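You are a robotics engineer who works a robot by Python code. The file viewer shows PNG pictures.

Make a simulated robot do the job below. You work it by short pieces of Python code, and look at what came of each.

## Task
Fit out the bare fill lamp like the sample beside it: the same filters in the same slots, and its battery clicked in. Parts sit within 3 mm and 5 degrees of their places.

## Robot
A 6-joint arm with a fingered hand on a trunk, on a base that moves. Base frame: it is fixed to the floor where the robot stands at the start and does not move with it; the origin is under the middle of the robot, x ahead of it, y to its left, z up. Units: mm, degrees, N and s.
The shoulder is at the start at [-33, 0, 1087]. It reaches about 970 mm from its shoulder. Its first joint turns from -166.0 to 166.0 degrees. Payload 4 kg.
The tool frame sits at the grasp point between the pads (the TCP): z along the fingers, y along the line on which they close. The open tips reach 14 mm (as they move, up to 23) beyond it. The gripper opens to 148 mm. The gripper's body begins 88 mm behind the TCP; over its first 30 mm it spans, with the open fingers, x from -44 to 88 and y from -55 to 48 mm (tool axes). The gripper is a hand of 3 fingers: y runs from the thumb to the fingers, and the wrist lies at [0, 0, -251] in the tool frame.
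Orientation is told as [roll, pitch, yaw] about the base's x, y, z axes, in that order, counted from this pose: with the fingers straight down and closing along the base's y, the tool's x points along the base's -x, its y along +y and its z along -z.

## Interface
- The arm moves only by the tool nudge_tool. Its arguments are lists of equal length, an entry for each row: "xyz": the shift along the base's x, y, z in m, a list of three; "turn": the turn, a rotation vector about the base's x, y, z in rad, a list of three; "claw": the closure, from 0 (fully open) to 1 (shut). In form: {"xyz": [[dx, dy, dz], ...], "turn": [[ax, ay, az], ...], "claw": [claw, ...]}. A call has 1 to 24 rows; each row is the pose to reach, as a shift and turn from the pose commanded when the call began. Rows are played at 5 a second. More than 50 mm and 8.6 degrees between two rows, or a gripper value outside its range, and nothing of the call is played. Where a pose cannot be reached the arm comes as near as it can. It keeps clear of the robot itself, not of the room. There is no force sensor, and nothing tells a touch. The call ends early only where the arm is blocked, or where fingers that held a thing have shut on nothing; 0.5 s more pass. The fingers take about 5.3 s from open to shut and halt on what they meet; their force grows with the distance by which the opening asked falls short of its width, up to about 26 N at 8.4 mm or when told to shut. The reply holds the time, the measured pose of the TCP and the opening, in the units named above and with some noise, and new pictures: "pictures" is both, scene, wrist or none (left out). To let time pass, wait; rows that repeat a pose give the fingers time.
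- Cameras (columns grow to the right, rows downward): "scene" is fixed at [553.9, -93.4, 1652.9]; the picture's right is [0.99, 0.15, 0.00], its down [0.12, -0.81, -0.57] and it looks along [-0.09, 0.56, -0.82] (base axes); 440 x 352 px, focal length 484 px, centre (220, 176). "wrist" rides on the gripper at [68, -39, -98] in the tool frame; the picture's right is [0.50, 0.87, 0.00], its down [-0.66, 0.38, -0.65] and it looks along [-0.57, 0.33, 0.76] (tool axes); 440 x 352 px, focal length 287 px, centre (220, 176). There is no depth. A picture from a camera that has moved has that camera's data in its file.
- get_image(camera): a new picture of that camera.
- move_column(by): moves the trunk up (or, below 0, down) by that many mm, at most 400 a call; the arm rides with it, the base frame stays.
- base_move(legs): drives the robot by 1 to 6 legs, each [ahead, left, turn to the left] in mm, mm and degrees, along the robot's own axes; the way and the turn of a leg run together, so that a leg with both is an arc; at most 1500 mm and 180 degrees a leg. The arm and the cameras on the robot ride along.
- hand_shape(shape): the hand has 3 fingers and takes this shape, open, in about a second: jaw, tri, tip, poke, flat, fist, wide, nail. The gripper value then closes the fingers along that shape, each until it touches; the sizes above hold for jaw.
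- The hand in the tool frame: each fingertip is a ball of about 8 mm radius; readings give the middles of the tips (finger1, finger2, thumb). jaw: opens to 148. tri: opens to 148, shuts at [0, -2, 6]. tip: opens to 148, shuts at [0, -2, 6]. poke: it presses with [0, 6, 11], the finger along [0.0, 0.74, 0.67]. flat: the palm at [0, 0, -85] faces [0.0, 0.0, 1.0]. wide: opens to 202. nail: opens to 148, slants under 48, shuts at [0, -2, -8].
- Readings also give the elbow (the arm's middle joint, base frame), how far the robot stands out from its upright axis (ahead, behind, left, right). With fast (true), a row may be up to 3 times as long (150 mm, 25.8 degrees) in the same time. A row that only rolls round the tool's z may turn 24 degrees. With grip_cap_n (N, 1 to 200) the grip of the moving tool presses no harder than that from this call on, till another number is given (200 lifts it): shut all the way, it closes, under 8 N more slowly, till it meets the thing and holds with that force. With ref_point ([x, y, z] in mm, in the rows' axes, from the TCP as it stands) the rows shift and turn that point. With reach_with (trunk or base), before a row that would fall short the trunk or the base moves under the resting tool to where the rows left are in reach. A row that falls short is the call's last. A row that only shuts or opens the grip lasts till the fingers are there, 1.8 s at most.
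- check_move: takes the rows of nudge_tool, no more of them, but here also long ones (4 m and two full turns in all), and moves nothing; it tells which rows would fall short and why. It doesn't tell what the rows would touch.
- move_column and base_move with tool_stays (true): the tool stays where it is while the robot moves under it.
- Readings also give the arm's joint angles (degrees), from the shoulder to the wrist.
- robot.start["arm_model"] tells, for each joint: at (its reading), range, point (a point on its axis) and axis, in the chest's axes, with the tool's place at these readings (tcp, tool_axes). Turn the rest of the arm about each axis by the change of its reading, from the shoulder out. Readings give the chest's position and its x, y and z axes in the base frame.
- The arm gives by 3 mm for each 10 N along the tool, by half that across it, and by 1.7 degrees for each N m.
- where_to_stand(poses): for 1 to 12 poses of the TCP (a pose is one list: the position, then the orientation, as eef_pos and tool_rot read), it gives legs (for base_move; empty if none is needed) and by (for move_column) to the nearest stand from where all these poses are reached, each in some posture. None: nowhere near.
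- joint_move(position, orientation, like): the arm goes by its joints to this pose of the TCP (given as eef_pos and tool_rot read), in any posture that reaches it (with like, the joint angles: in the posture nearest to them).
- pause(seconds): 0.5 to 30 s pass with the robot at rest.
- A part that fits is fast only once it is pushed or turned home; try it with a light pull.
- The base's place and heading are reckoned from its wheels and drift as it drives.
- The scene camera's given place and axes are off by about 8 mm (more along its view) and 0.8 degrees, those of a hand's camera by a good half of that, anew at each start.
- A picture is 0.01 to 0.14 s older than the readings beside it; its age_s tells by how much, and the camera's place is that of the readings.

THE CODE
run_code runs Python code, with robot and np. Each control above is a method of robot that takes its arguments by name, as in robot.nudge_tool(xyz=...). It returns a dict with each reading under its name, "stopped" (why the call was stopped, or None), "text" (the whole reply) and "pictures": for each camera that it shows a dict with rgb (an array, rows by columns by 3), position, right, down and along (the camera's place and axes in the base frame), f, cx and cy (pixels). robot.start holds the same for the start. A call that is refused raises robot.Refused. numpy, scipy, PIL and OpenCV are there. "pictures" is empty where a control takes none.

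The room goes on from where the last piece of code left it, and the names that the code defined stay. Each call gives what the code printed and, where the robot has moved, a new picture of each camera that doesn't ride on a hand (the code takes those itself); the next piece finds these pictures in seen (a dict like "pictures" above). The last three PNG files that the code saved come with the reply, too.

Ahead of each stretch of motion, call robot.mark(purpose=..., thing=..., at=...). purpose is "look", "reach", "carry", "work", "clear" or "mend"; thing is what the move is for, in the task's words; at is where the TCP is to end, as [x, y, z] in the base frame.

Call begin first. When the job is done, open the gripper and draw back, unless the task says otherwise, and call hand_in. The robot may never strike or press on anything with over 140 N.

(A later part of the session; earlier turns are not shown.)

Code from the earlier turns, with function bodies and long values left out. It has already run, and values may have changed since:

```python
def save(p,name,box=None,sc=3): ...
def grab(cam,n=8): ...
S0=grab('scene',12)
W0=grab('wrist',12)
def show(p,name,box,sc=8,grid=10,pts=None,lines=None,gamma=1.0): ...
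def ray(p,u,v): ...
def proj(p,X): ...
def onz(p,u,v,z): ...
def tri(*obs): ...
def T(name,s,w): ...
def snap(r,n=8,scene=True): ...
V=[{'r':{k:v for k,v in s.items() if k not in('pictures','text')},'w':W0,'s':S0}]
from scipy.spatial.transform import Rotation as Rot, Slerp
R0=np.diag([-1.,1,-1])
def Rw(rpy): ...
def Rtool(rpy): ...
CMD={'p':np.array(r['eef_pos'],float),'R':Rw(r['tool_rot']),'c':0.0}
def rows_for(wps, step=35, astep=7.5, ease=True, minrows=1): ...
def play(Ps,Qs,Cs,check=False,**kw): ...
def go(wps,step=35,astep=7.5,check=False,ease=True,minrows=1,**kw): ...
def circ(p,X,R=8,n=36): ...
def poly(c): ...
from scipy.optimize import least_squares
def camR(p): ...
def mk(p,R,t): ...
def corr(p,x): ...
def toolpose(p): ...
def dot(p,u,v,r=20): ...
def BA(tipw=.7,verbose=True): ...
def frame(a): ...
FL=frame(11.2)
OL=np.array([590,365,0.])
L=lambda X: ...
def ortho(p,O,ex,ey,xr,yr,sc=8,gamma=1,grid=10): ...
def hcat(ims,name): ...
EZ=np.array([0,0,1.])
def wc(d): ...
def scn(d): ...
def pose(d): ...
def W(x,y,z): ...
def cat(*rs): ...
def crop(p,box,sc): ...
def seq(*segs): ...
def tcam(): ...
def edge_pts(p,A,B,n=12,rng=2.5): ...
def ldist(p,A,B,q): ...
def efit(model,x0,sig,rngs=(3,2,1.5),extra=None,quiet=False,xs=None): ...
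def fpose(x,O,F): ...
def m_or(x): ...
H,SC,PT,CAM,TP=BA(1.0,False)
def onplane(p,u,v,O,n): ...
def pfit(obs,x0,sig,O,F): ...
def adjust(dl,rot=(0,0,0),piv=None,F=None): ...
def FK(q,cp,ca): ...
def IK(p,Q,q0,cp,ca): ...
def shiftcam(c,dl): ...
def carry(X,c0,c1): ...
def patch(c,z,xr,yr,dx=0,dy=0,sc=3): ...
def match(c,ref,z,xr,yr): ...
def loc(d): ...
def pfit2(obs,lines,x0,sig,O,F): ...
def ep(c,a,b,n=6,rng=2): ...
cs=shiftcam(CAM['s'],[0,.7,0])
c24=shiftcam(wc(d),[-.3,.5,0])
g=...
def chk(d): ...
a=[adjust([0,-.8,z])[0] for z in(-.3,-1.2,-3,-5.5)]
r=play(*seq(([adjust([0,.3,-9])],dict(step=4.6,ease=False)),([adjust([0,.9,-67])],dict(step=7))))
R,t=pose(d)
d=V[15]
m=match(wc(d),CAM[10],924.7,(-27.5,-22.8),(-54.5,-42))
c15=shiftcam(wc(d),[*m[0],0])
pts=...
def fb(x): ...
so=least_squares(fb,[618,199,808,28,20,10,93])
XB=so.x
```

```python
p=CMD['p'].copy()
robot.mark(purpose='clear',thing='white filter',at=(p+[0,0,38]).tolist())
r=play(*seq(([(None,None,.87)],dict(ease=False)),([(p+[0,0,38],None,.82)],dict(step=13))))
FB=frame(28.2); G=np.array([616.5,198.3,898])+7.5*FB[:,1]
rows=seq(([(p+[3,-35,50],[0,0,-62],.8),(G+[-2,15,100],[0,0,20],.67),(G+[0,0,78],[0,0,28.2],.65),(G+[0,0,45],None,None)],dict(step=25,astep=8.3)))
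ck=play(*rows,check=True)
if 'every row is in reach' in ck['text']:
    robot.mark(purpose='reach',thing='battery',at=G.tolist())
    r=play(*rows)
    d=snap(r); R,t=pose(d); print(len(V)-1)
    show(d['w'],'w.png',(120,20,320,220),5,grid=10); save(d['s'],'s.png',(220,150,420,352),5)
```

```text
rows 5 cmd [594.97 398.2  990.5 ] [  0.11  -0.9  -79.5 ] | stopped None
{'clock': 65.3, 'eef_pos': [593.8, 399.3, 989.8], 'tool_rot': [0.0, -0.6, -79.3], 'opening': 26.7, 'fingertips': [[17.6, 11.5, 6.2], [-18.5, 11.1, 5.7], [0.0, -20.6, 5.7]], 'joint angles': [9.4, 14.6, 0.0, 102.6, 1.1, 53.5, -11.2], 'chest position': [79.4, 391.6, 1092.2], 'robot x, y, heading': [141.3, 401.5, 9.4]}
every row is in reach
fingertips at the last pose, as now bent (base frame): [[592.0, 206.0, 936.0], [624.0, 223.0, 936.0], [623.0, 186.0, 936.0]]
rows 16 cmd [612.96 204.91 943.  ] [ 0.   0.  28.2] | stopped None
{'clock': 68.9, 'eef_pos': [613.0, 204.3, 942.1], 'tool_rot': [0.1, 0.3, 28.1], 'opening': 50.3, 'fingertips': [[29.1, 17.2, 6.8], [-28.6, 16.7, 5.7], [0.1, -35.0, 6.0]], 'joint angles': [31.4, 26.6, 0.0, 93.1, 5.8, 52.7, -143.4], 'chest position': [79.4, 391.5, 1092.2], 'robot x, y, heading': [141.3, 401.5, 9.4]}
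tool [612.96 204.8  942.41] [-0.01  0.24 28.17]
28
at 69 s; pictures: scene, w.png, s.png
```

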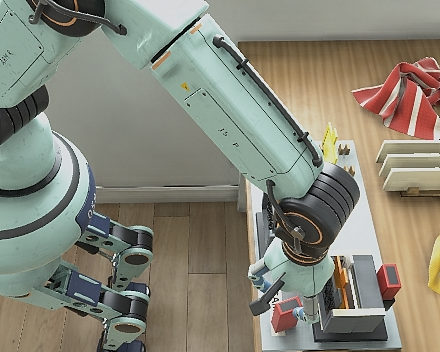

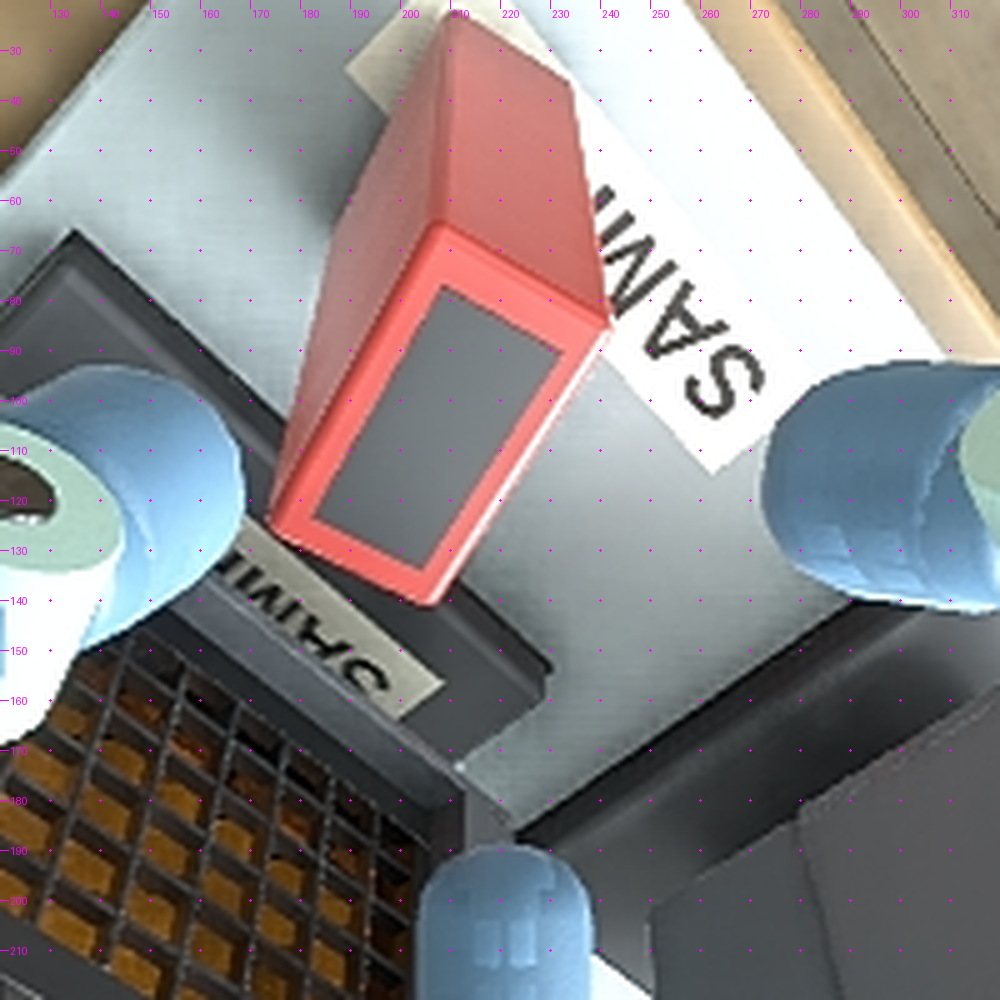

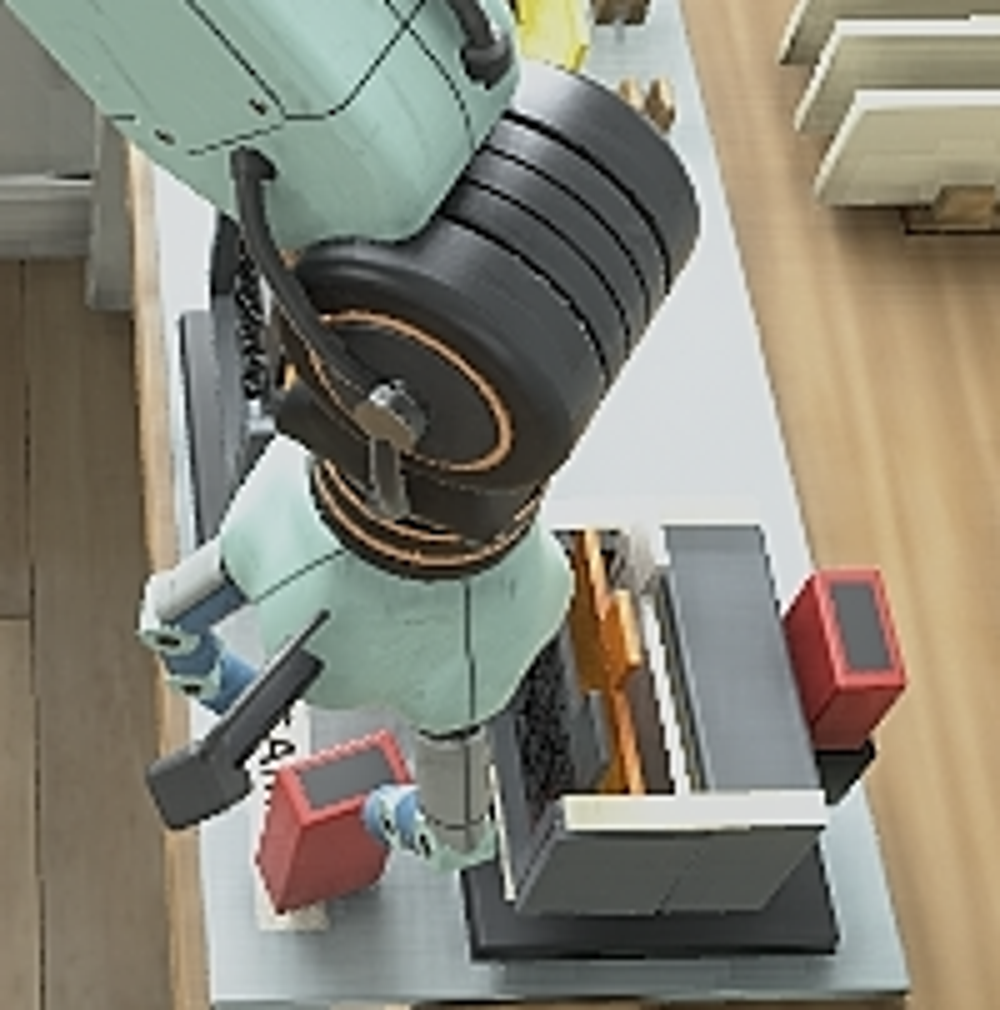

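```python
c28=wc(V[28])
lab=[(c28,(-1,-1),(208.5,76.5)),(c28,(-1,1),(232.3,90)),(c28,(1,1),(204.5,134)),(c28,(1,-1),(182.7,123)),(c15,(-1,1),(139,203.8)),(c15,(1,1),(172,208.7)),(c15,(1,-1),(170,218.7)),(c15,(-1,-1),(138.3,214.2))]
pts2=[q for q in pts if q[0] is not CAM[0]]+[(c28,(-1,-1,1),(207.7,64)),(c28,(-1,1,1),(243.5,85)),(c28,(1,1,1),(206.7,142)),(c28,(1,-1,1),(173,125.7)),(c28,(-1,-1,0),(210,20.5)),(c28,(-1,1,0),(234,36))]
def fb(x): return np.concatenate([proj(c,x[:3]+frame(x[3])@(np.array(q)*x[4:7]))-u for c,q,u in pts2]+[proj(c,x[:3]+frame(x[3])@np.array([q[0]*x[7],q[1]*x[8],x[6]+.2]))-u for c,q,u in lab])
so=least_squares(fb,[618,199,808,28,20,10,93,15,7]); XB=so.x; print(XB,so.fun.round(1))
FB=frame(XB[3]); G=XB[:3]+7.5*FB[:,1]; G[2]=XB[2]+XB[6]-3; print(G)
r=play(*seq(([(G+[0,0,6],[0,0,XB[3]],None)],dict(step=13)),([(G,None,None)],dict(step=6,ease=False))))
d=snap(r); R,t=pose(d); print(len(V)-1)
show(d['w'],'w.png',(120,40,320,240),5,grid=10); save(d['s'],'s.png',(220,150,420,352),5)
```

```text
[617.08 198.01 811.29  28.06  19.53  10.47  89.7   14.95   6.91] [ 0.6  1.4  0.1  1.   0.3  0.1  1.1  0.5  0.5  0.5  0.2 -0.3  0.3  0.5 -0.3  0.4  0.2  0.2 -0.5  0.2 -0.1  0.2 -0.3 -0.1  0.7  0.1 -0.7  0.1  0.1
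  0.2  0.1 -0.3  0.6  0.2  0.7 -0.4  1.5 -0.2  0.4 -0.4  0.5 -0.5  0.6 -0.7  0.2 -0.4  0.7  0.4  0.5  0.3  0.7  0.1  0.7  0.1]
[613.55 204.63 897.98]
rows 6 cmd [613.55 204.63 897.98] [ 0.    0.   28.06] | stopped None
{'clock': 70.4, 'eef_pos': [613.8, 204.0, 897.8], 'tool_rot': [0.0, 0.3, 28.1], 'opening': 50.3, 'fingertips': [[29.1, 17.2, 6.8], [-28.6, 16.7, 5.7], [0.1, -35.0, 6.0]], 'joint angles': [31.0, 30.6, 0.0, 94.4, 6.2, 47.3, -143.6], 'chest position': [79.5, 391.5, 1092.2], 'robot x, y, heading': [141.3, 401.5, 9.4]}
tool [613.57 203.13 897.19] [-0.03  0.25 27.98]
29
at 70 s; pictures: scene, w.png, s.png
```

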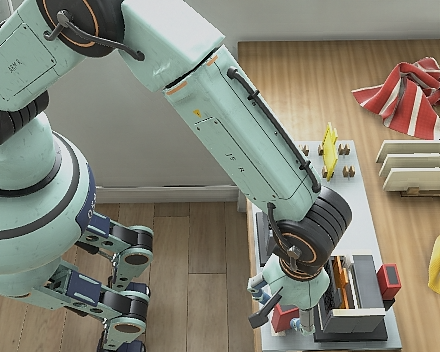

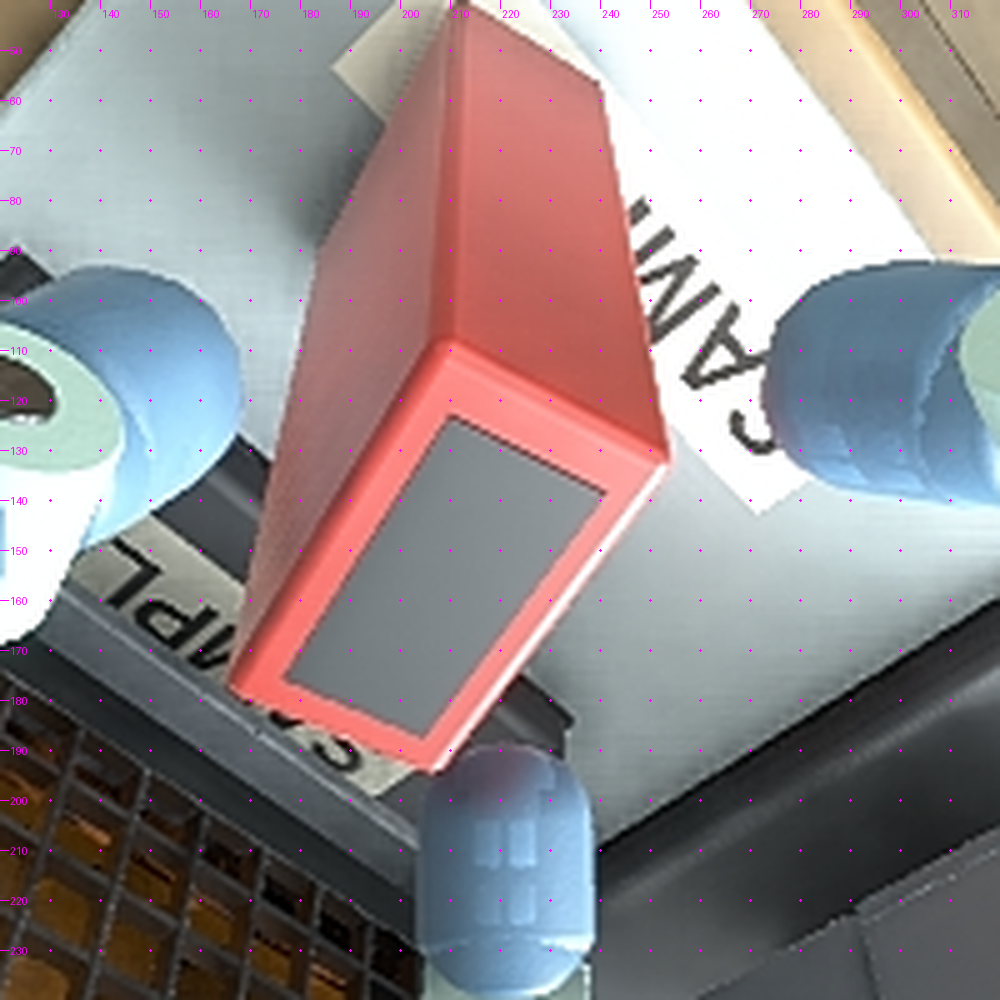

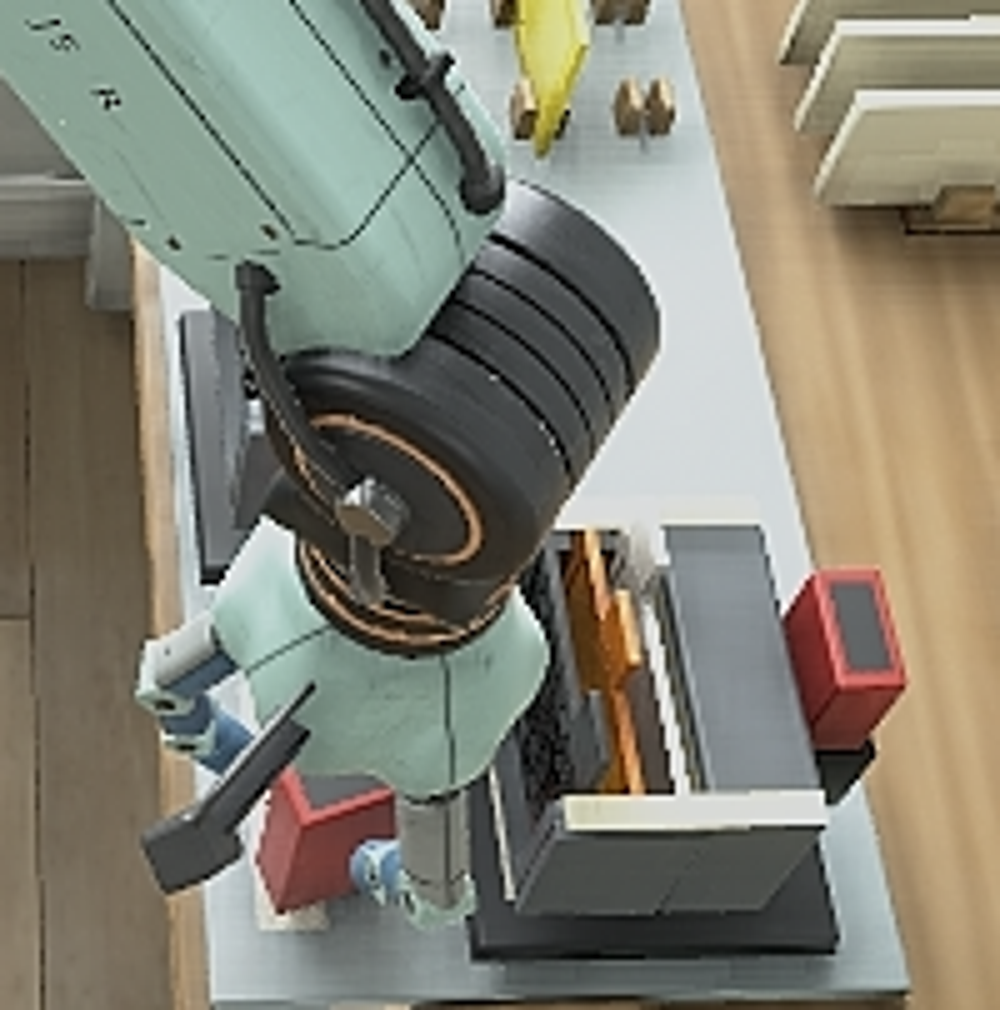

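```python
u29=[(209.7,122.5),(241.7,138.5),(206,188),(176.7,175.7)]
q=np.array([onz(tcam(),*u,-3.7) for u in u29]); print(q,q.mean(0))
if abs(q.mean(0)[0])<1.2:
    p=CMD['p'].copy()
    r=play([p,p,p],[CMD['R']]*3,[.72,1,1],grip_cap_n=18)
    d=snap(r); R,t=pose(d); print(len(V)-1)
    show(d['w'],'w.png',(120,30,320,230),5,grid=10); save(d['s'],'s.png',(220,200,420,352),5)
```

```text
[[ 15.24 -13.57  -3.7 ]
 [ 15.22   0.6   -3.7 ]
 [-14.89   0.95  -3.7 ]
 [-14.77 -13.44  -3.7 ]] [ 0.2  -6.36 -3.7 ]
rows 3 cmd [613.55 204.63 897.98] [ 0.    0.   28.06] | stopped None
{'clock': 72.3, 'eef_pos': [613.9, 204.0, 897.7], 'tool_rot': [0.0, 0.2, 28.1], 'opening': 27.2, 'fingertips': [[7.9, 10.1, 1.1], [-6.6, 10.4, 1.3], [-0.3, -22.2, 5.6]], 'joint angles': [31.0, 30.6, 0.0, 94.5, 6.2, 47.3, -143.6], 'chest position': [79.4, 391.5, 1092.2], 'robot x, y, heading': [141.3, 401.5, 9.4]}
tool [613.65 203.   897.  ] [-0.07  0.22 27.99]
30
at 72 s; pictures: scene, w.png, s.png
```

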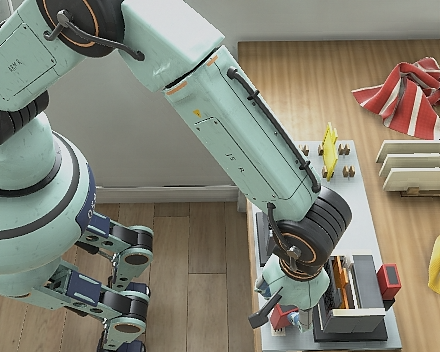

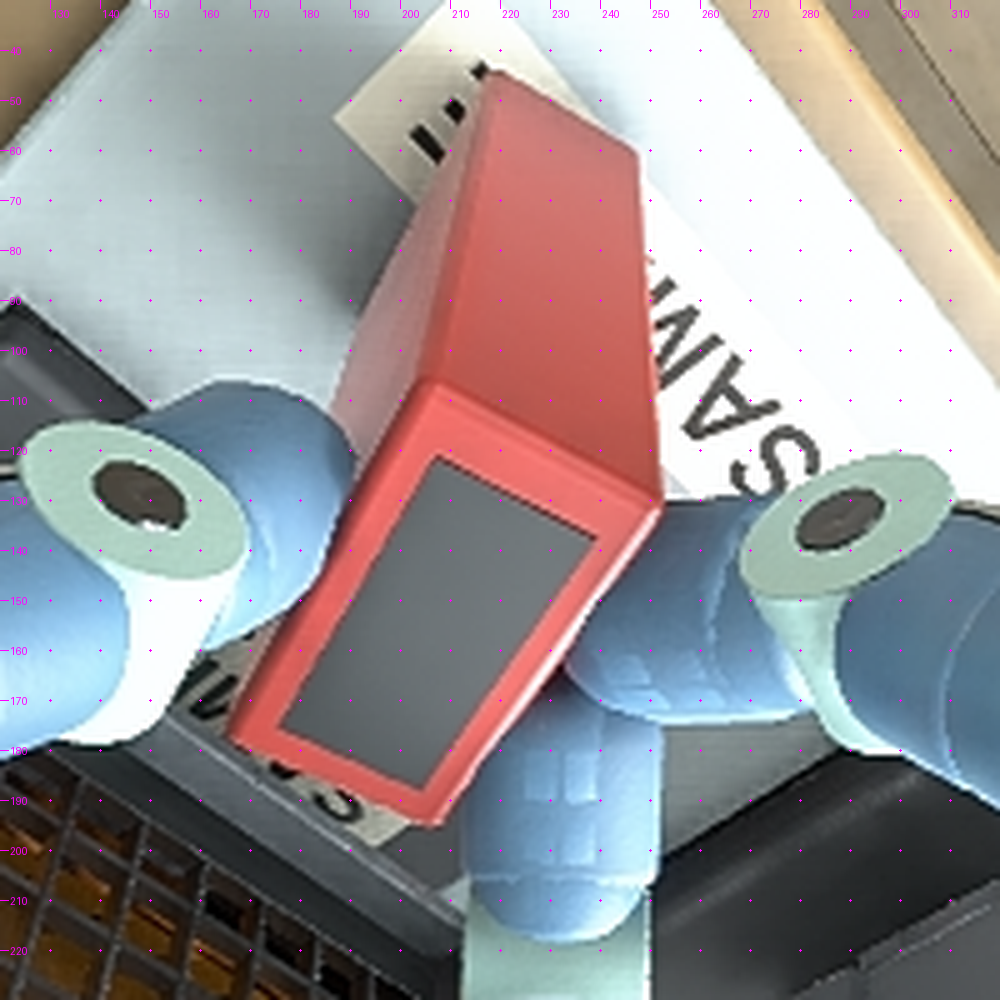

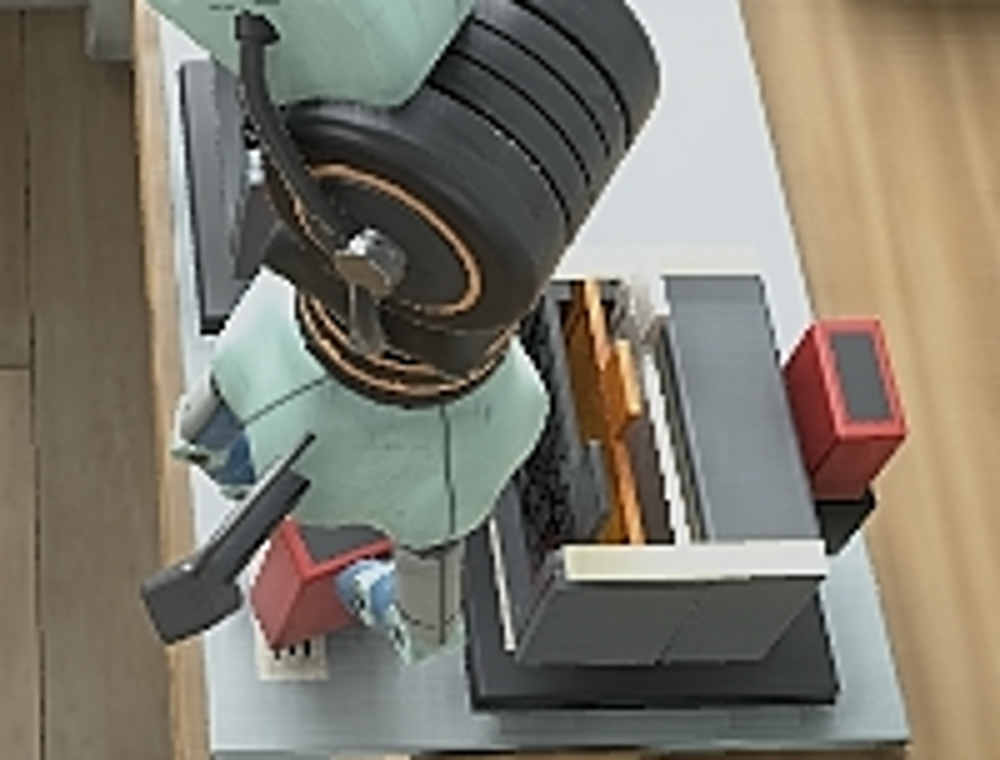

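```python
PK=W(67.8,-1.8,0)
robot.mark(purpose='carry',thing='battery',at=(W(74.5,-1.8,952)).tolist())
r=go([(CMD['p']+[0,0,12],None,None)],step=6,ease=False)
d=snap(r); R,t=pose(d); print(len(V)-1)
BW,BT,BH=19.8,10.9,90.5
def m_bat(c,x,O,F,dims=None):
    bw,bt,bh,lw,lt=dims if dims is not None else BD
    f=fpose(x,O,F); e=.45   # origin: top centre; x thick (towards the fingers), y wide (towards the camera)
    return [(c,f(-lt,-lw+2,.2),f(-lt,lw-2,.2)),(c,f(lt,-lw+2,.2),f(lt,lw-2,.2)),(c,f(-lt+2,lw,.2),f(lt-2,lw,.2)),(c,f(-lt+2,-lw,.2),f(lt-2,-lw,.2)),
      (c,f(-bt+3,bw,-bh),f(bt-3,bw,-bh)),(c,f(bt-e,bw-e,-bh+6),f(bt-e,bw-e,-8)),(c,f(-bt,bw-4,-bh),f(-bt,-8,-bh))]
F0=frame(28.06+90)
xd=efit(lambda x:m_bat(wc(V[29]),x,XB[:3]*[1,1,0],F0,x[6:11])+m_bat(dict(c28,position=c28['position']+x[11:14]),x,XB[:3]*[1,1,0],F0,x[6:11]),[0,0,900.7,0,0,0,19.8,10.8,91,15,7,0,0,0],np.array([2,2,.5,.03,.03,1,.5,.5,2,.1,.1,.6,.6,.6]))
BD=xd[6:11]
for k in(30,31):
    R,t=toolpose(V[k]['w']); Ft=R@np.array([[0,1,0],[1,0,0],[0,0,-1.]])
    xb=efit(lambda x:m_bat(wc(V[k]),x,t,Ft),[-7.6,.3,5,0,-4.6,0],np.ones(6)*9)
show(d['w'],'w.png',(120,30,320,230),5,grid=10,lines=[(proj(c,A),proj(c,B)) for c,A,B in m_bat(wc(d),xb,t,Ft)])
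```

```text
rows 2 cmd [613.55 204.63 909.98] [ 0.    0.   28.06] | stopped None
{'clock': 73.1, 'eef_pos': [613.4, 204.4, 910.8], 'tool_rot': [-0.2, 0.2, 28.1], 'opening': 26.9, 'fingertips': [[7.9, 8.8, 0.5], [-5.7, 9.2, -0.2], [-0.8, -22.9, 5.7]], 'joint angles': [31.2, 29.4, 0.0, 94.2, 6.1, 48.7, -143.6], 'chest position': [79.3, 391.6, 1092.2], 'robot x, y, heading': [141.3, 401.5, 9.4]}
tool [611.84 203.43 910.01] [-0.06  0.2  28.01]
31
x  [ -0.34   0.85 900.71  -0.01   0.01  -0.33  19.25  10.89  89.24  15.11   7.02  -0.94  -0.8   -0.67]
sd [0.15 0.29 0.43 0.03 0.03 0.24 0.17 0.1  0.75 0.08 0.05 0.12 0.17 0.46]
[(12, -0.11), (12, 0.05), (12, -0.08), (12, 0.03), (12, 0.09), (12, -0.07), (10, 0.08), (12, 0.15), (12, -0.03), (12, 0.03), (12, 0.02), (12, -0.09), (12, 0.07), (10, 0.09)]
x  [-7.41  0.54  4.18 -0.28 -4.    1.41]
sd [0.1  0.16 0.26 0.09 0.09 0.3 ]
[(12, 0.06), (12, -0.05), (12, -0.04), (12, 0.05), (12, -0.05), (12, 0.1), (11, -0.05)]
x  [-7.86  0.69  4.08  0.13 -3.83  1.95]
sd [0.1  0.16 0.26 0.09 0.08 0.29]
[(12, 0.05), (12, -0.07), (12, -0.01), (12, 0.03), (12, -0.02), (12, 0.01), (12, 0.06)]
at 73 s; pictures: scene, w.png
```

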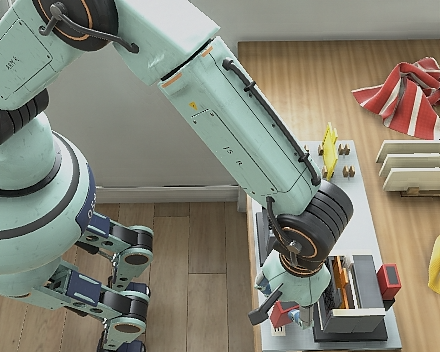

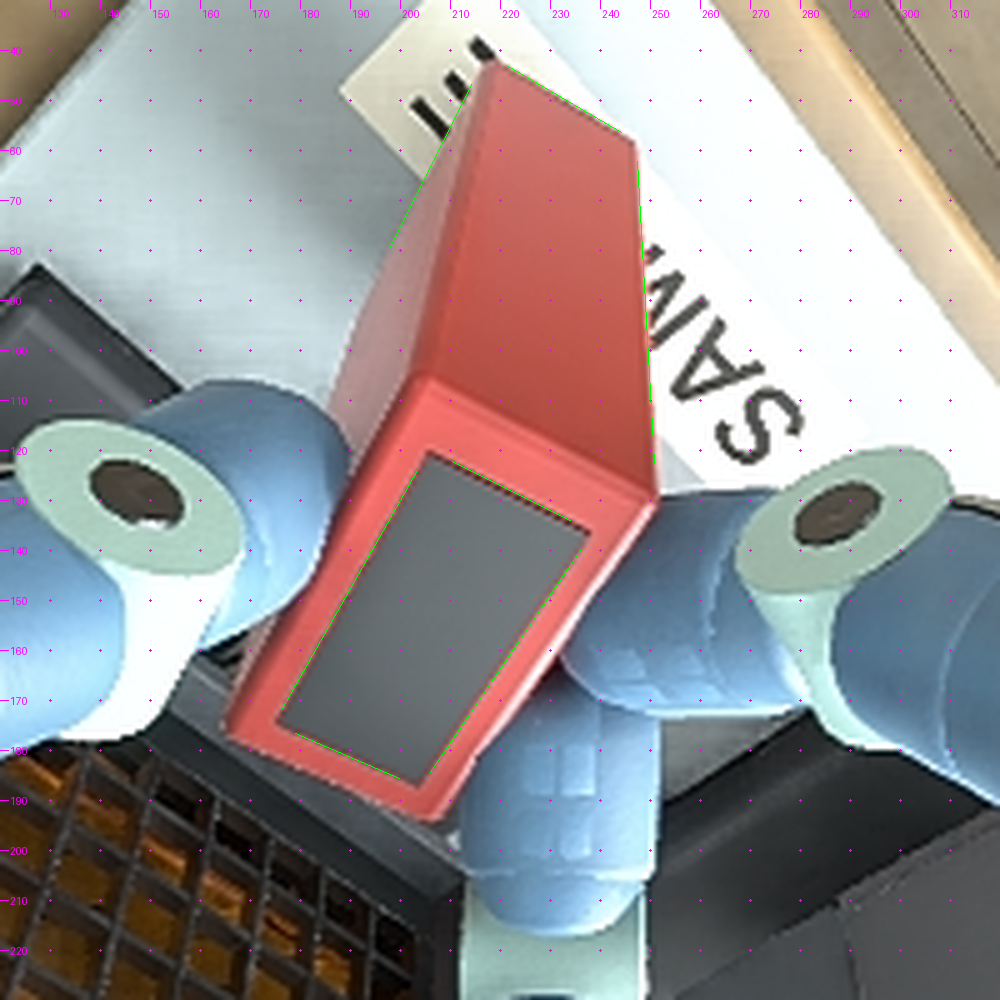

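```python
PERM=np.array([[0,1,0],[1,0,0],[0,0,-1.]])
def tool_for(xb,foot):
    Rb=PERM@Rot.from_rotvec(np.radians(xb[3:6])).as_matrix(); ft=PERM@xb[:3]+Rb@[0,0,-BD[2]]
    Rt=FL@Rb.T; return foot-Rt@ft,Rot.from_matrix(Rt@R0)
hv,Q=tool_for(xb,W(67.8,-1.8,913)); print(hv,L(hv),Q.as_euler('xyz',degrees=True))
p=CMD['p'].copy(); sl=Slerp([0,1],Rot.concatenate([CMD['R'],Q]))
rows=seq(([(p+[0,0,55],None,None),(p+[0,5,115],sl(.2),None),(p+[8,45,138],sl(.42),None),(hv+[1,-25,48],sl(.9),None),(hv+[2,0,32],Q,None)],dict(step=27,astep=8.4)),([(hv+[.5,0,6],None,None)],dict(step=13.5,ease=False)),([(hv,None,None)],dict(step=3.1,ease=False)))
print(len(rows[0])); ck=play(*rows,check=True)
if 'every row is in reach' in ck['text']:
    r=play(*rows)
    d=snap(r); R,t=pose(d); print(L(t),L(r['eef_pos']),len(V)-1)
    xb=efit(lambda x:m_bat(wc(d),x,t,R@PERM),xb,np.ones(6)*9)
    show(d['w'],'w.png',(120,0,320,200),5,grid=10,gamma=.7); show(d['s'],'s.png',(285,160,360,250),11)
```

```text
[664.44 376.93 997.65] [ 75.34  -2.76 997.65] [ -3.82  -0.19 -80.75]
20
every row is in reach
fingertips at the last pose, as now bent (base frame): [[672.0, 386.0, 996.0], [675.0, 372.0, 996.0], [642.0, 373.0, 993.0]]
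rows 20 cmd [664.44 376.93 997.65] [ -3.82  -0.19 -80.75] | stopped None
{'clock': 77.4, 'eef_pos': [663.7, 377.4, 997.0], 'tool_rot': [-3.6, 0.1, -80.6], 'opening': 26.6, 'fingertips': [[7.9, 7.8, 3.0], [-7.5, 8.1, 2.2], [0.0, -24.6, 5.9]], 'joint angles': [11.8, 26.2, 0.0, 81.8, 1.4, 66.4, -12.2], 'chest position': [79.5, 391.6, 1092.2], 'robot x, y, heading': [141.3, 401.5, 9.4]}
tool [664.5  376.93 997.05] [ -3.62   0.06 -80.69]
[ 75.4   -2.77 997.05] [ 74.7   -2.15 997.  ] 32
x  [-8.71  0.41  3.33 -1.04 -4.35  1.45]
sd [0.1  0.18 0.28 0.1  0.11 0.32]
[(12, 0.16), (12, -0.12), (12, -0.1), (12, 0.12), (12, -0.06), (6, 0.36), (9, -0.18)]
at 77 s; pictures: scene, w.png, s.png
```

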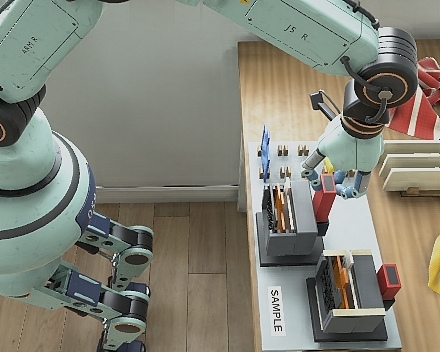

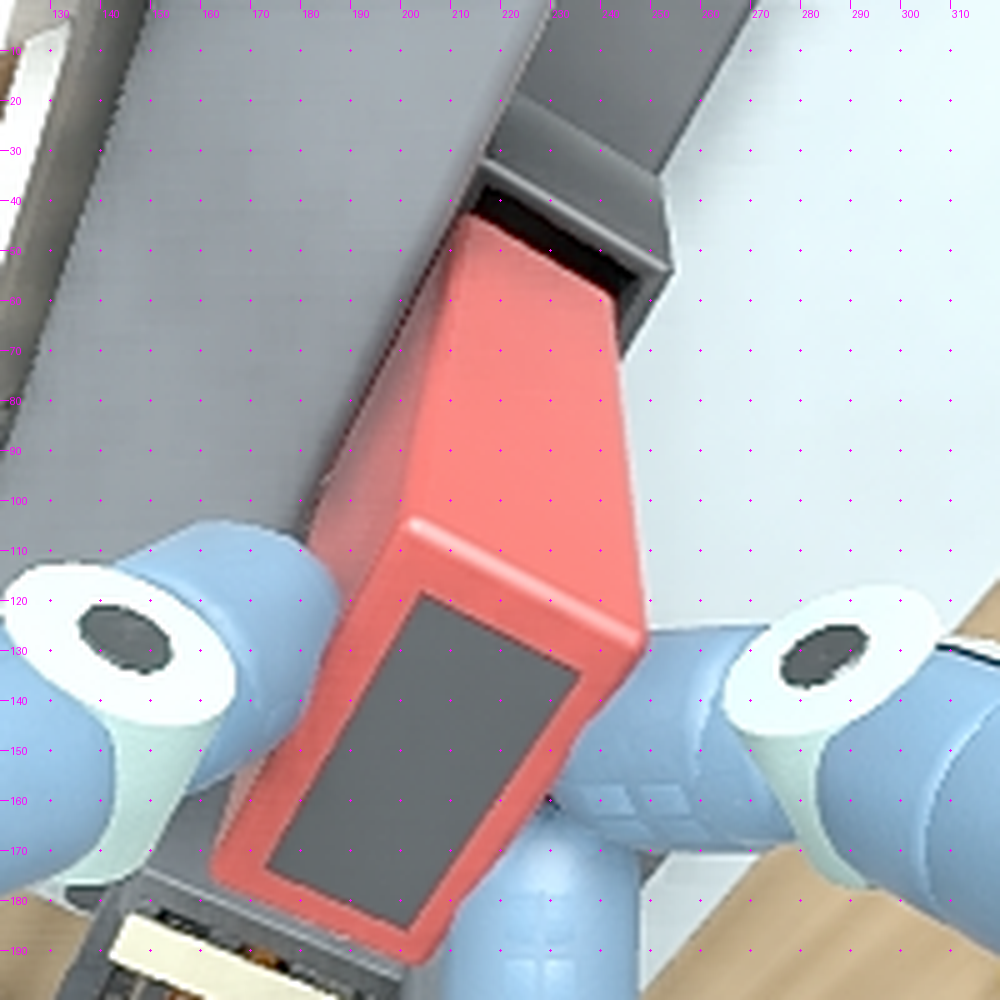

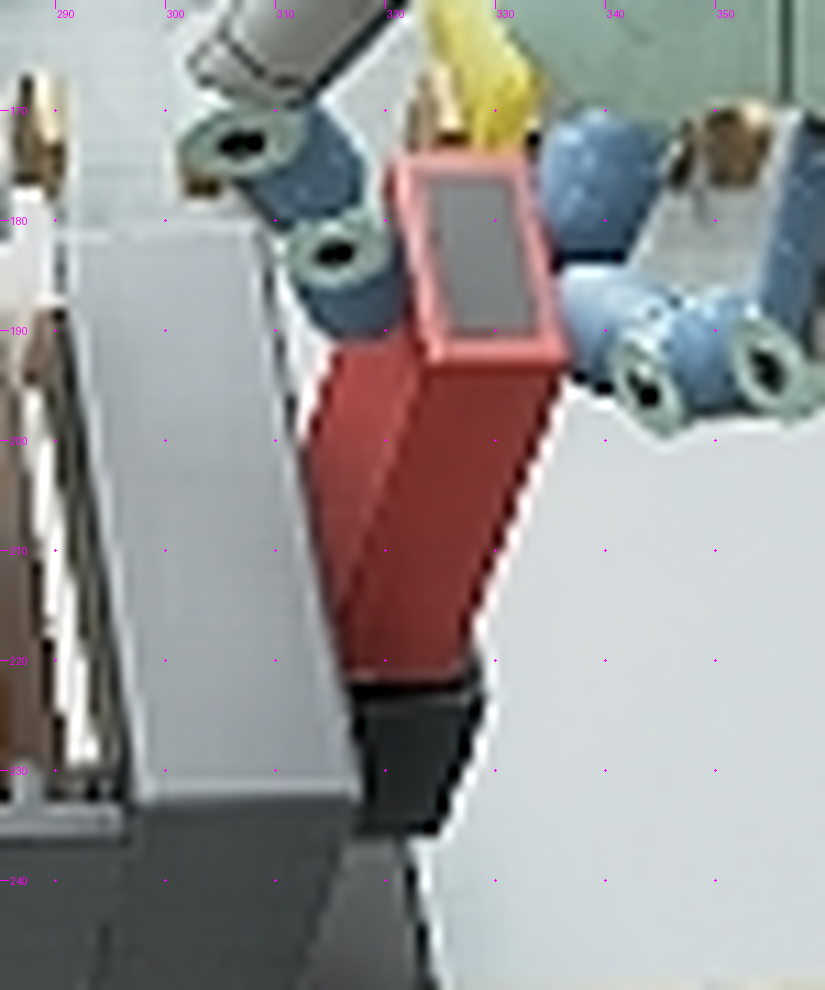

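```python
def batfit(d,xb,quiet=False):
    R,t=toolpose(d['w'])
    for i in range(2): xb=efit(lambda x:m_bat(wc(d),x,t,R@PERM),xb,np.ones(6)*9,rngs=(4,2.5,1.5),quiet=quiet or i==0)
    g=fpose(xb,t,R@PERM)
    Rb=FL.T@R@PERM@Rot.from_rotvec(np.radians(xb[3:6])).as_matrix()
    print('top',L(g(0,0,0)),'foot',L(g(0,0,-BD[2])),'rot',np.degrees(Rot.from_matrix(Rb).as_rotvec()),'far back foot',L(g(BD[1],BD[0],-BD[2])))
    return xb,g
xb,g=batfit(d,np.array([-9,.7,4,0,-2,2]))
show(d['w'],'w.png',(120,0,320,200),5,grid=10,gamma=.7,lines=[(proj(c,A),proj(c,B)) for c,A,B in m_bat(wc(d),xb,t,R@PERM)])
hcat([ortho(c,OL+EZ*906.2,FL[:,0],FL[:,1],(48,88),(-30,30),11,.6,5) for c in(wc(d),c24,dict(cs,rgb=d['s']['rgb']))],'a.png')
```

```text
x  [-8.77  0.62  3.64 -1.11 -2.76  1.2 ]
sd [0.1  0.16 0.26 0.09 0.09 0.3 ]
[(12, 0.06), (12, -0.13), (12, 0.04), (12, 0.02), (12, 0.03), (12, -0.13), (12, 0.2)]
top [  66.9    -1.87 1001.23] foot [ 65.52  -3.41 912.01] rot [-1.    0.88 -0.65] far back foot [ 76.63  15.7  911.51]
at 77 s; pictures: w.png, a.png
```

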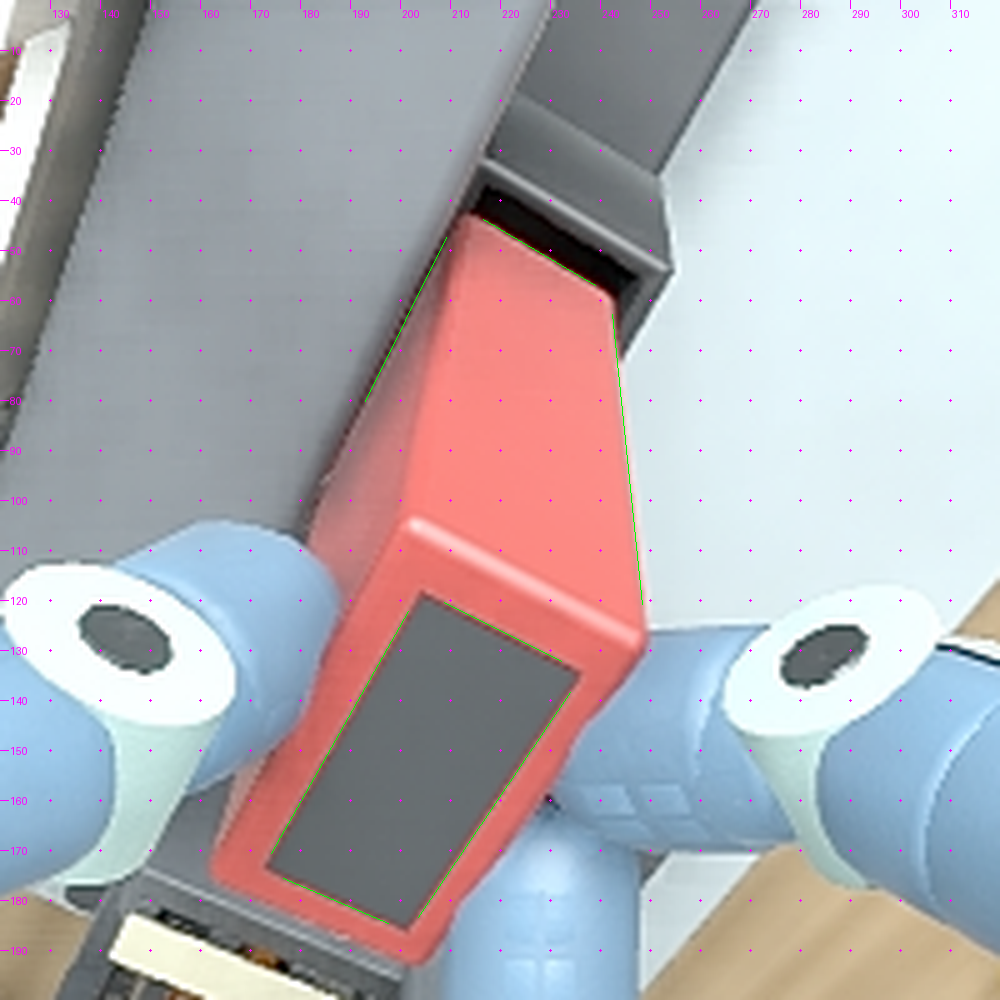

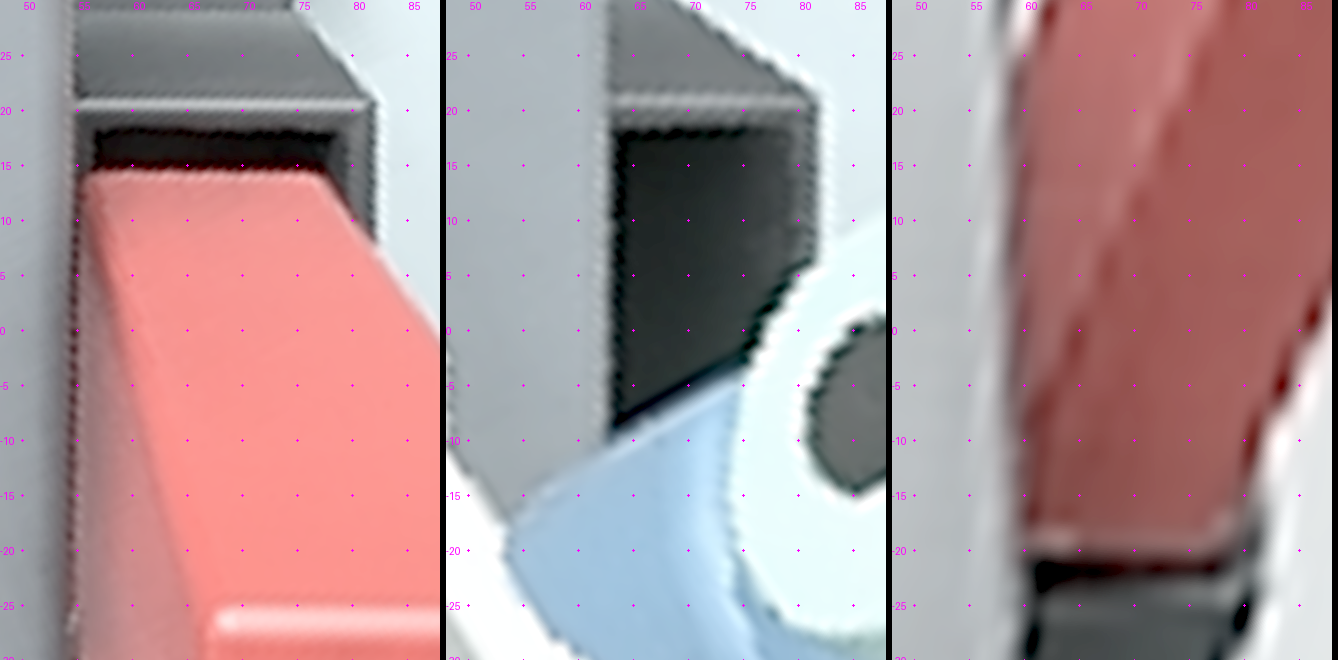

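```python
c32=wc(d)
r=go([adjust([2.0,1.3,-4],[1.0,-.9,.6],[-9.9,-.6,-85])],minrows=3,ease=False)
d=snap(r); R,t=pose(d); print(L(t),L(r['eef_pos']))
def bchk(d,xb):
    xb,g=batfit(d,xb); print(match(wc(d),c32,906.2,(76,85),(19.3,23)))
    hcat([ortho(c,OL+EZ*906.2,FL[:,0],FL[:,1],(48,88),(-30,30),11,.6,5) for c in(c32,wc(d),dict(cs,rgb=d['s']['rgb']))],'a.png')
    hcat([crop(V[k]['w'],(150,10,280,205),5) for k in(-2,-1)],'c.png')
    return xb
xb=bchk(d,xb)
```

```text
rows 3 cmd [665.11 376.97 993.79] [ -2.95   0.83 -80.14] | stopped None
{'clock': 78.5, 'eef_pos': [666.8, 377.6, 992.8], 'tool_rot': [-3.1, 0.6, -80.2], 'opening': 26.5, 'fingertips': [[7.9, 7.8, 3.0], [-7.5, 8.1, 2.2], [0.0, -24.6, 5.9]], 'joint angles': [12.1, 26.4, 0.0, 82.3, 2.0, 65.4, -13.4], 'chest position': [79.5, 391.6, 1092.3], 'robot x, y, heading': [141.3, 401.5, 9.4]}
tool [666.07 377.5  993.21] [ -3.13   0.67 -80.21]
[ 77.05  -2.51 993.21] [ 77.78  -2.56 992.8 ]
x  [-8.77  0.6   3.62 -1.04 -2.7   0.98]
sd [0.1  0.16 0.26 0.09 0.08 0.3 ]
[(12, 0.08), (12, -0.14), (12, 0.02), (12, 0.03), (12, 0.0), (12, -0.08), (12, 0.0)]
top [ 68.51  -1.76 997.32] foot [ 67.84  -2.28 908.08] rot [-0.33  0.43 -0.41] far back foot [ 78.87  16.89 907.88]
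(array([-0.61, -1.07]), np.float64(0.998))
at 78 s; pictures: scene, a.png, c.png
```

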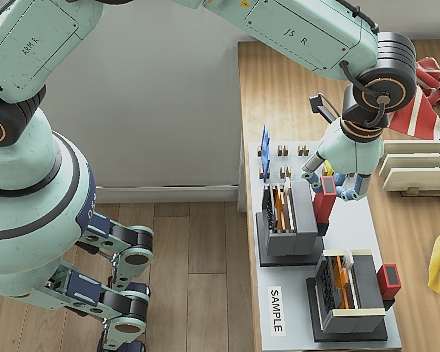

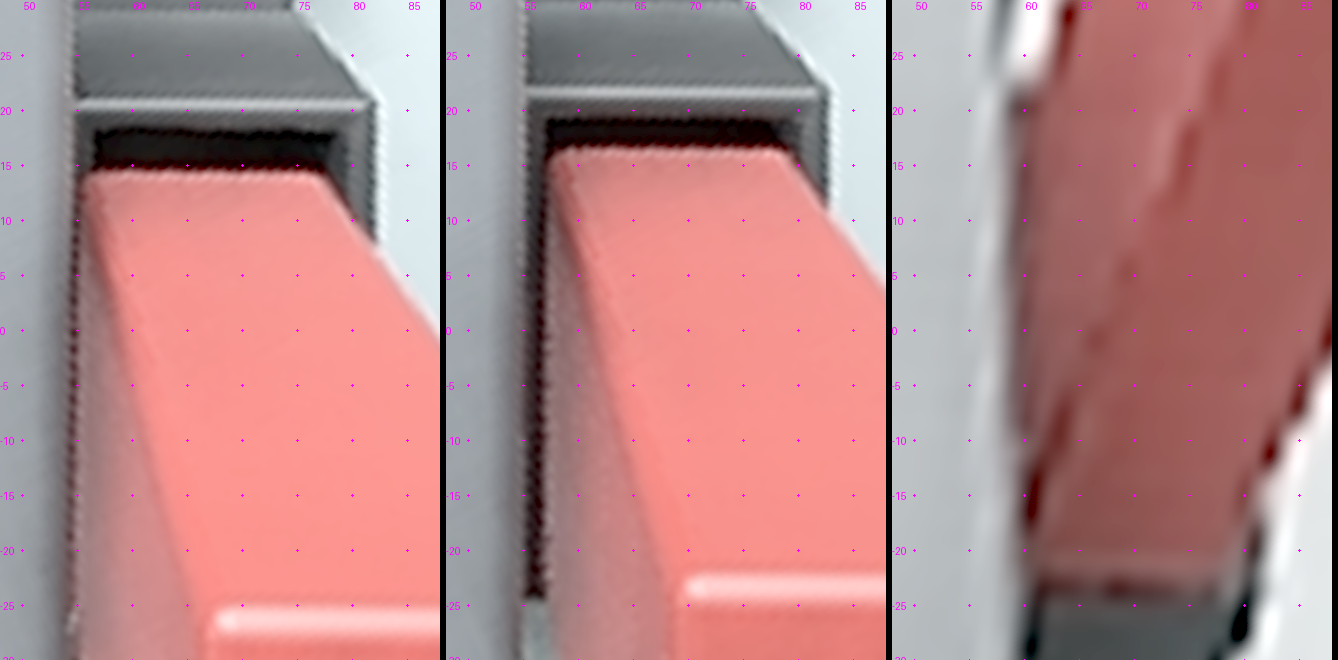

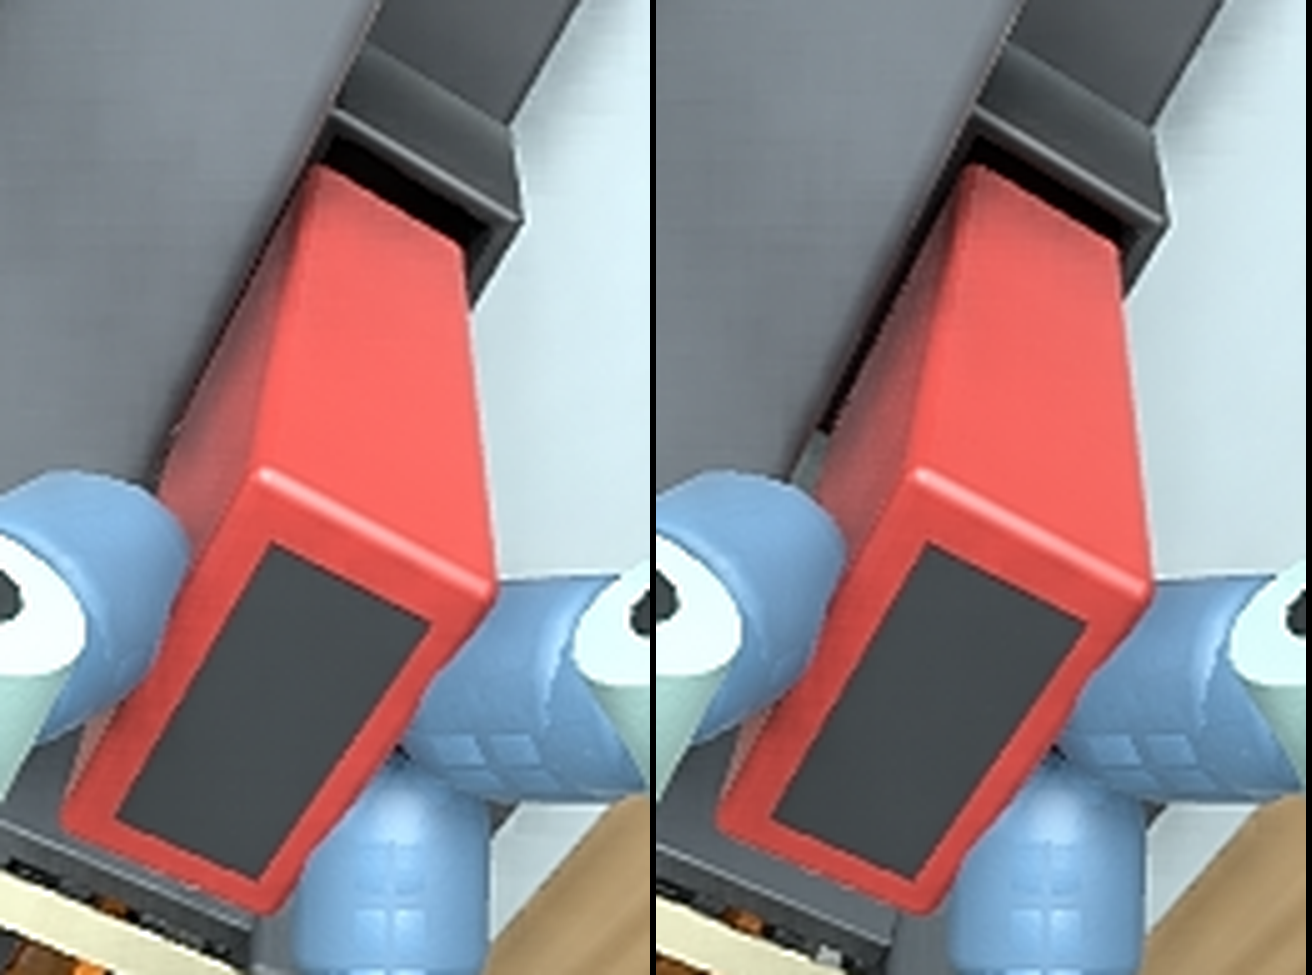

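```python
a=[adjust([.1,y,z])[0] for y,z in((1.1,-.5),(1.2,-2.5),(1.2,-6),(1.1,-10),(1.0,-14))]
r=play(a,[CMD['R']]*5,[1]*5)
d=snap(r); R,t=pose(d); print(L(t),L(r['eef_pos'])); xb=bchk(d,xb)
```

```text
rows 5 cmd [665.02 377.97 979.79] [ -2.95   0.83 -80.14] | stopped None
{'clock': 80.0, 'eef_pos': [665.0, 377.3, 978.3], 'tool_rot': [-3.1, 1.1, -80.2], 'opening': 27.2, 'fingertips': [[8.9, 8.1, 1.8], [-7.5, 8.1, 2.2], [0.0, -24.6, 5.9]], 'joint angles': [12.1, 27.2, 0.0, 83.5, 2.6, 63.5, -13.7], 'chest position': [79.4, 391.6, 1092.2], 'robot x, y, heading': [141.3, 401.5, 9.4]}
tool [663.9  378.15 977.62] [ -3.08   1.12 -80.15]
[ 75.04  -1.45 977.62] [ 75.96  -2.5  978.3 ]
x  [-8.43 -0.22  2.53 -2.39 -3.28  0.51]
sd [0.11 0.2  0.3  0.1  0.09 0.32]
[(12, -0.2), (12, 0.03), (12, 0.24), (12, -0.16), (12, 0.13), (7, -1.21), (12, 0.1)]
top [ 66.76  -1.53 980.6 ] foot [ 67.05  -3.49 891.38] rot [-1.25 -0.2  -0.78] far back foot [ 78.21  15.6  891.  ]
(array([ 1.19, -0.98]), np.float64(0.998))
at 80 s; pictures: scene, a.png, c.png
```

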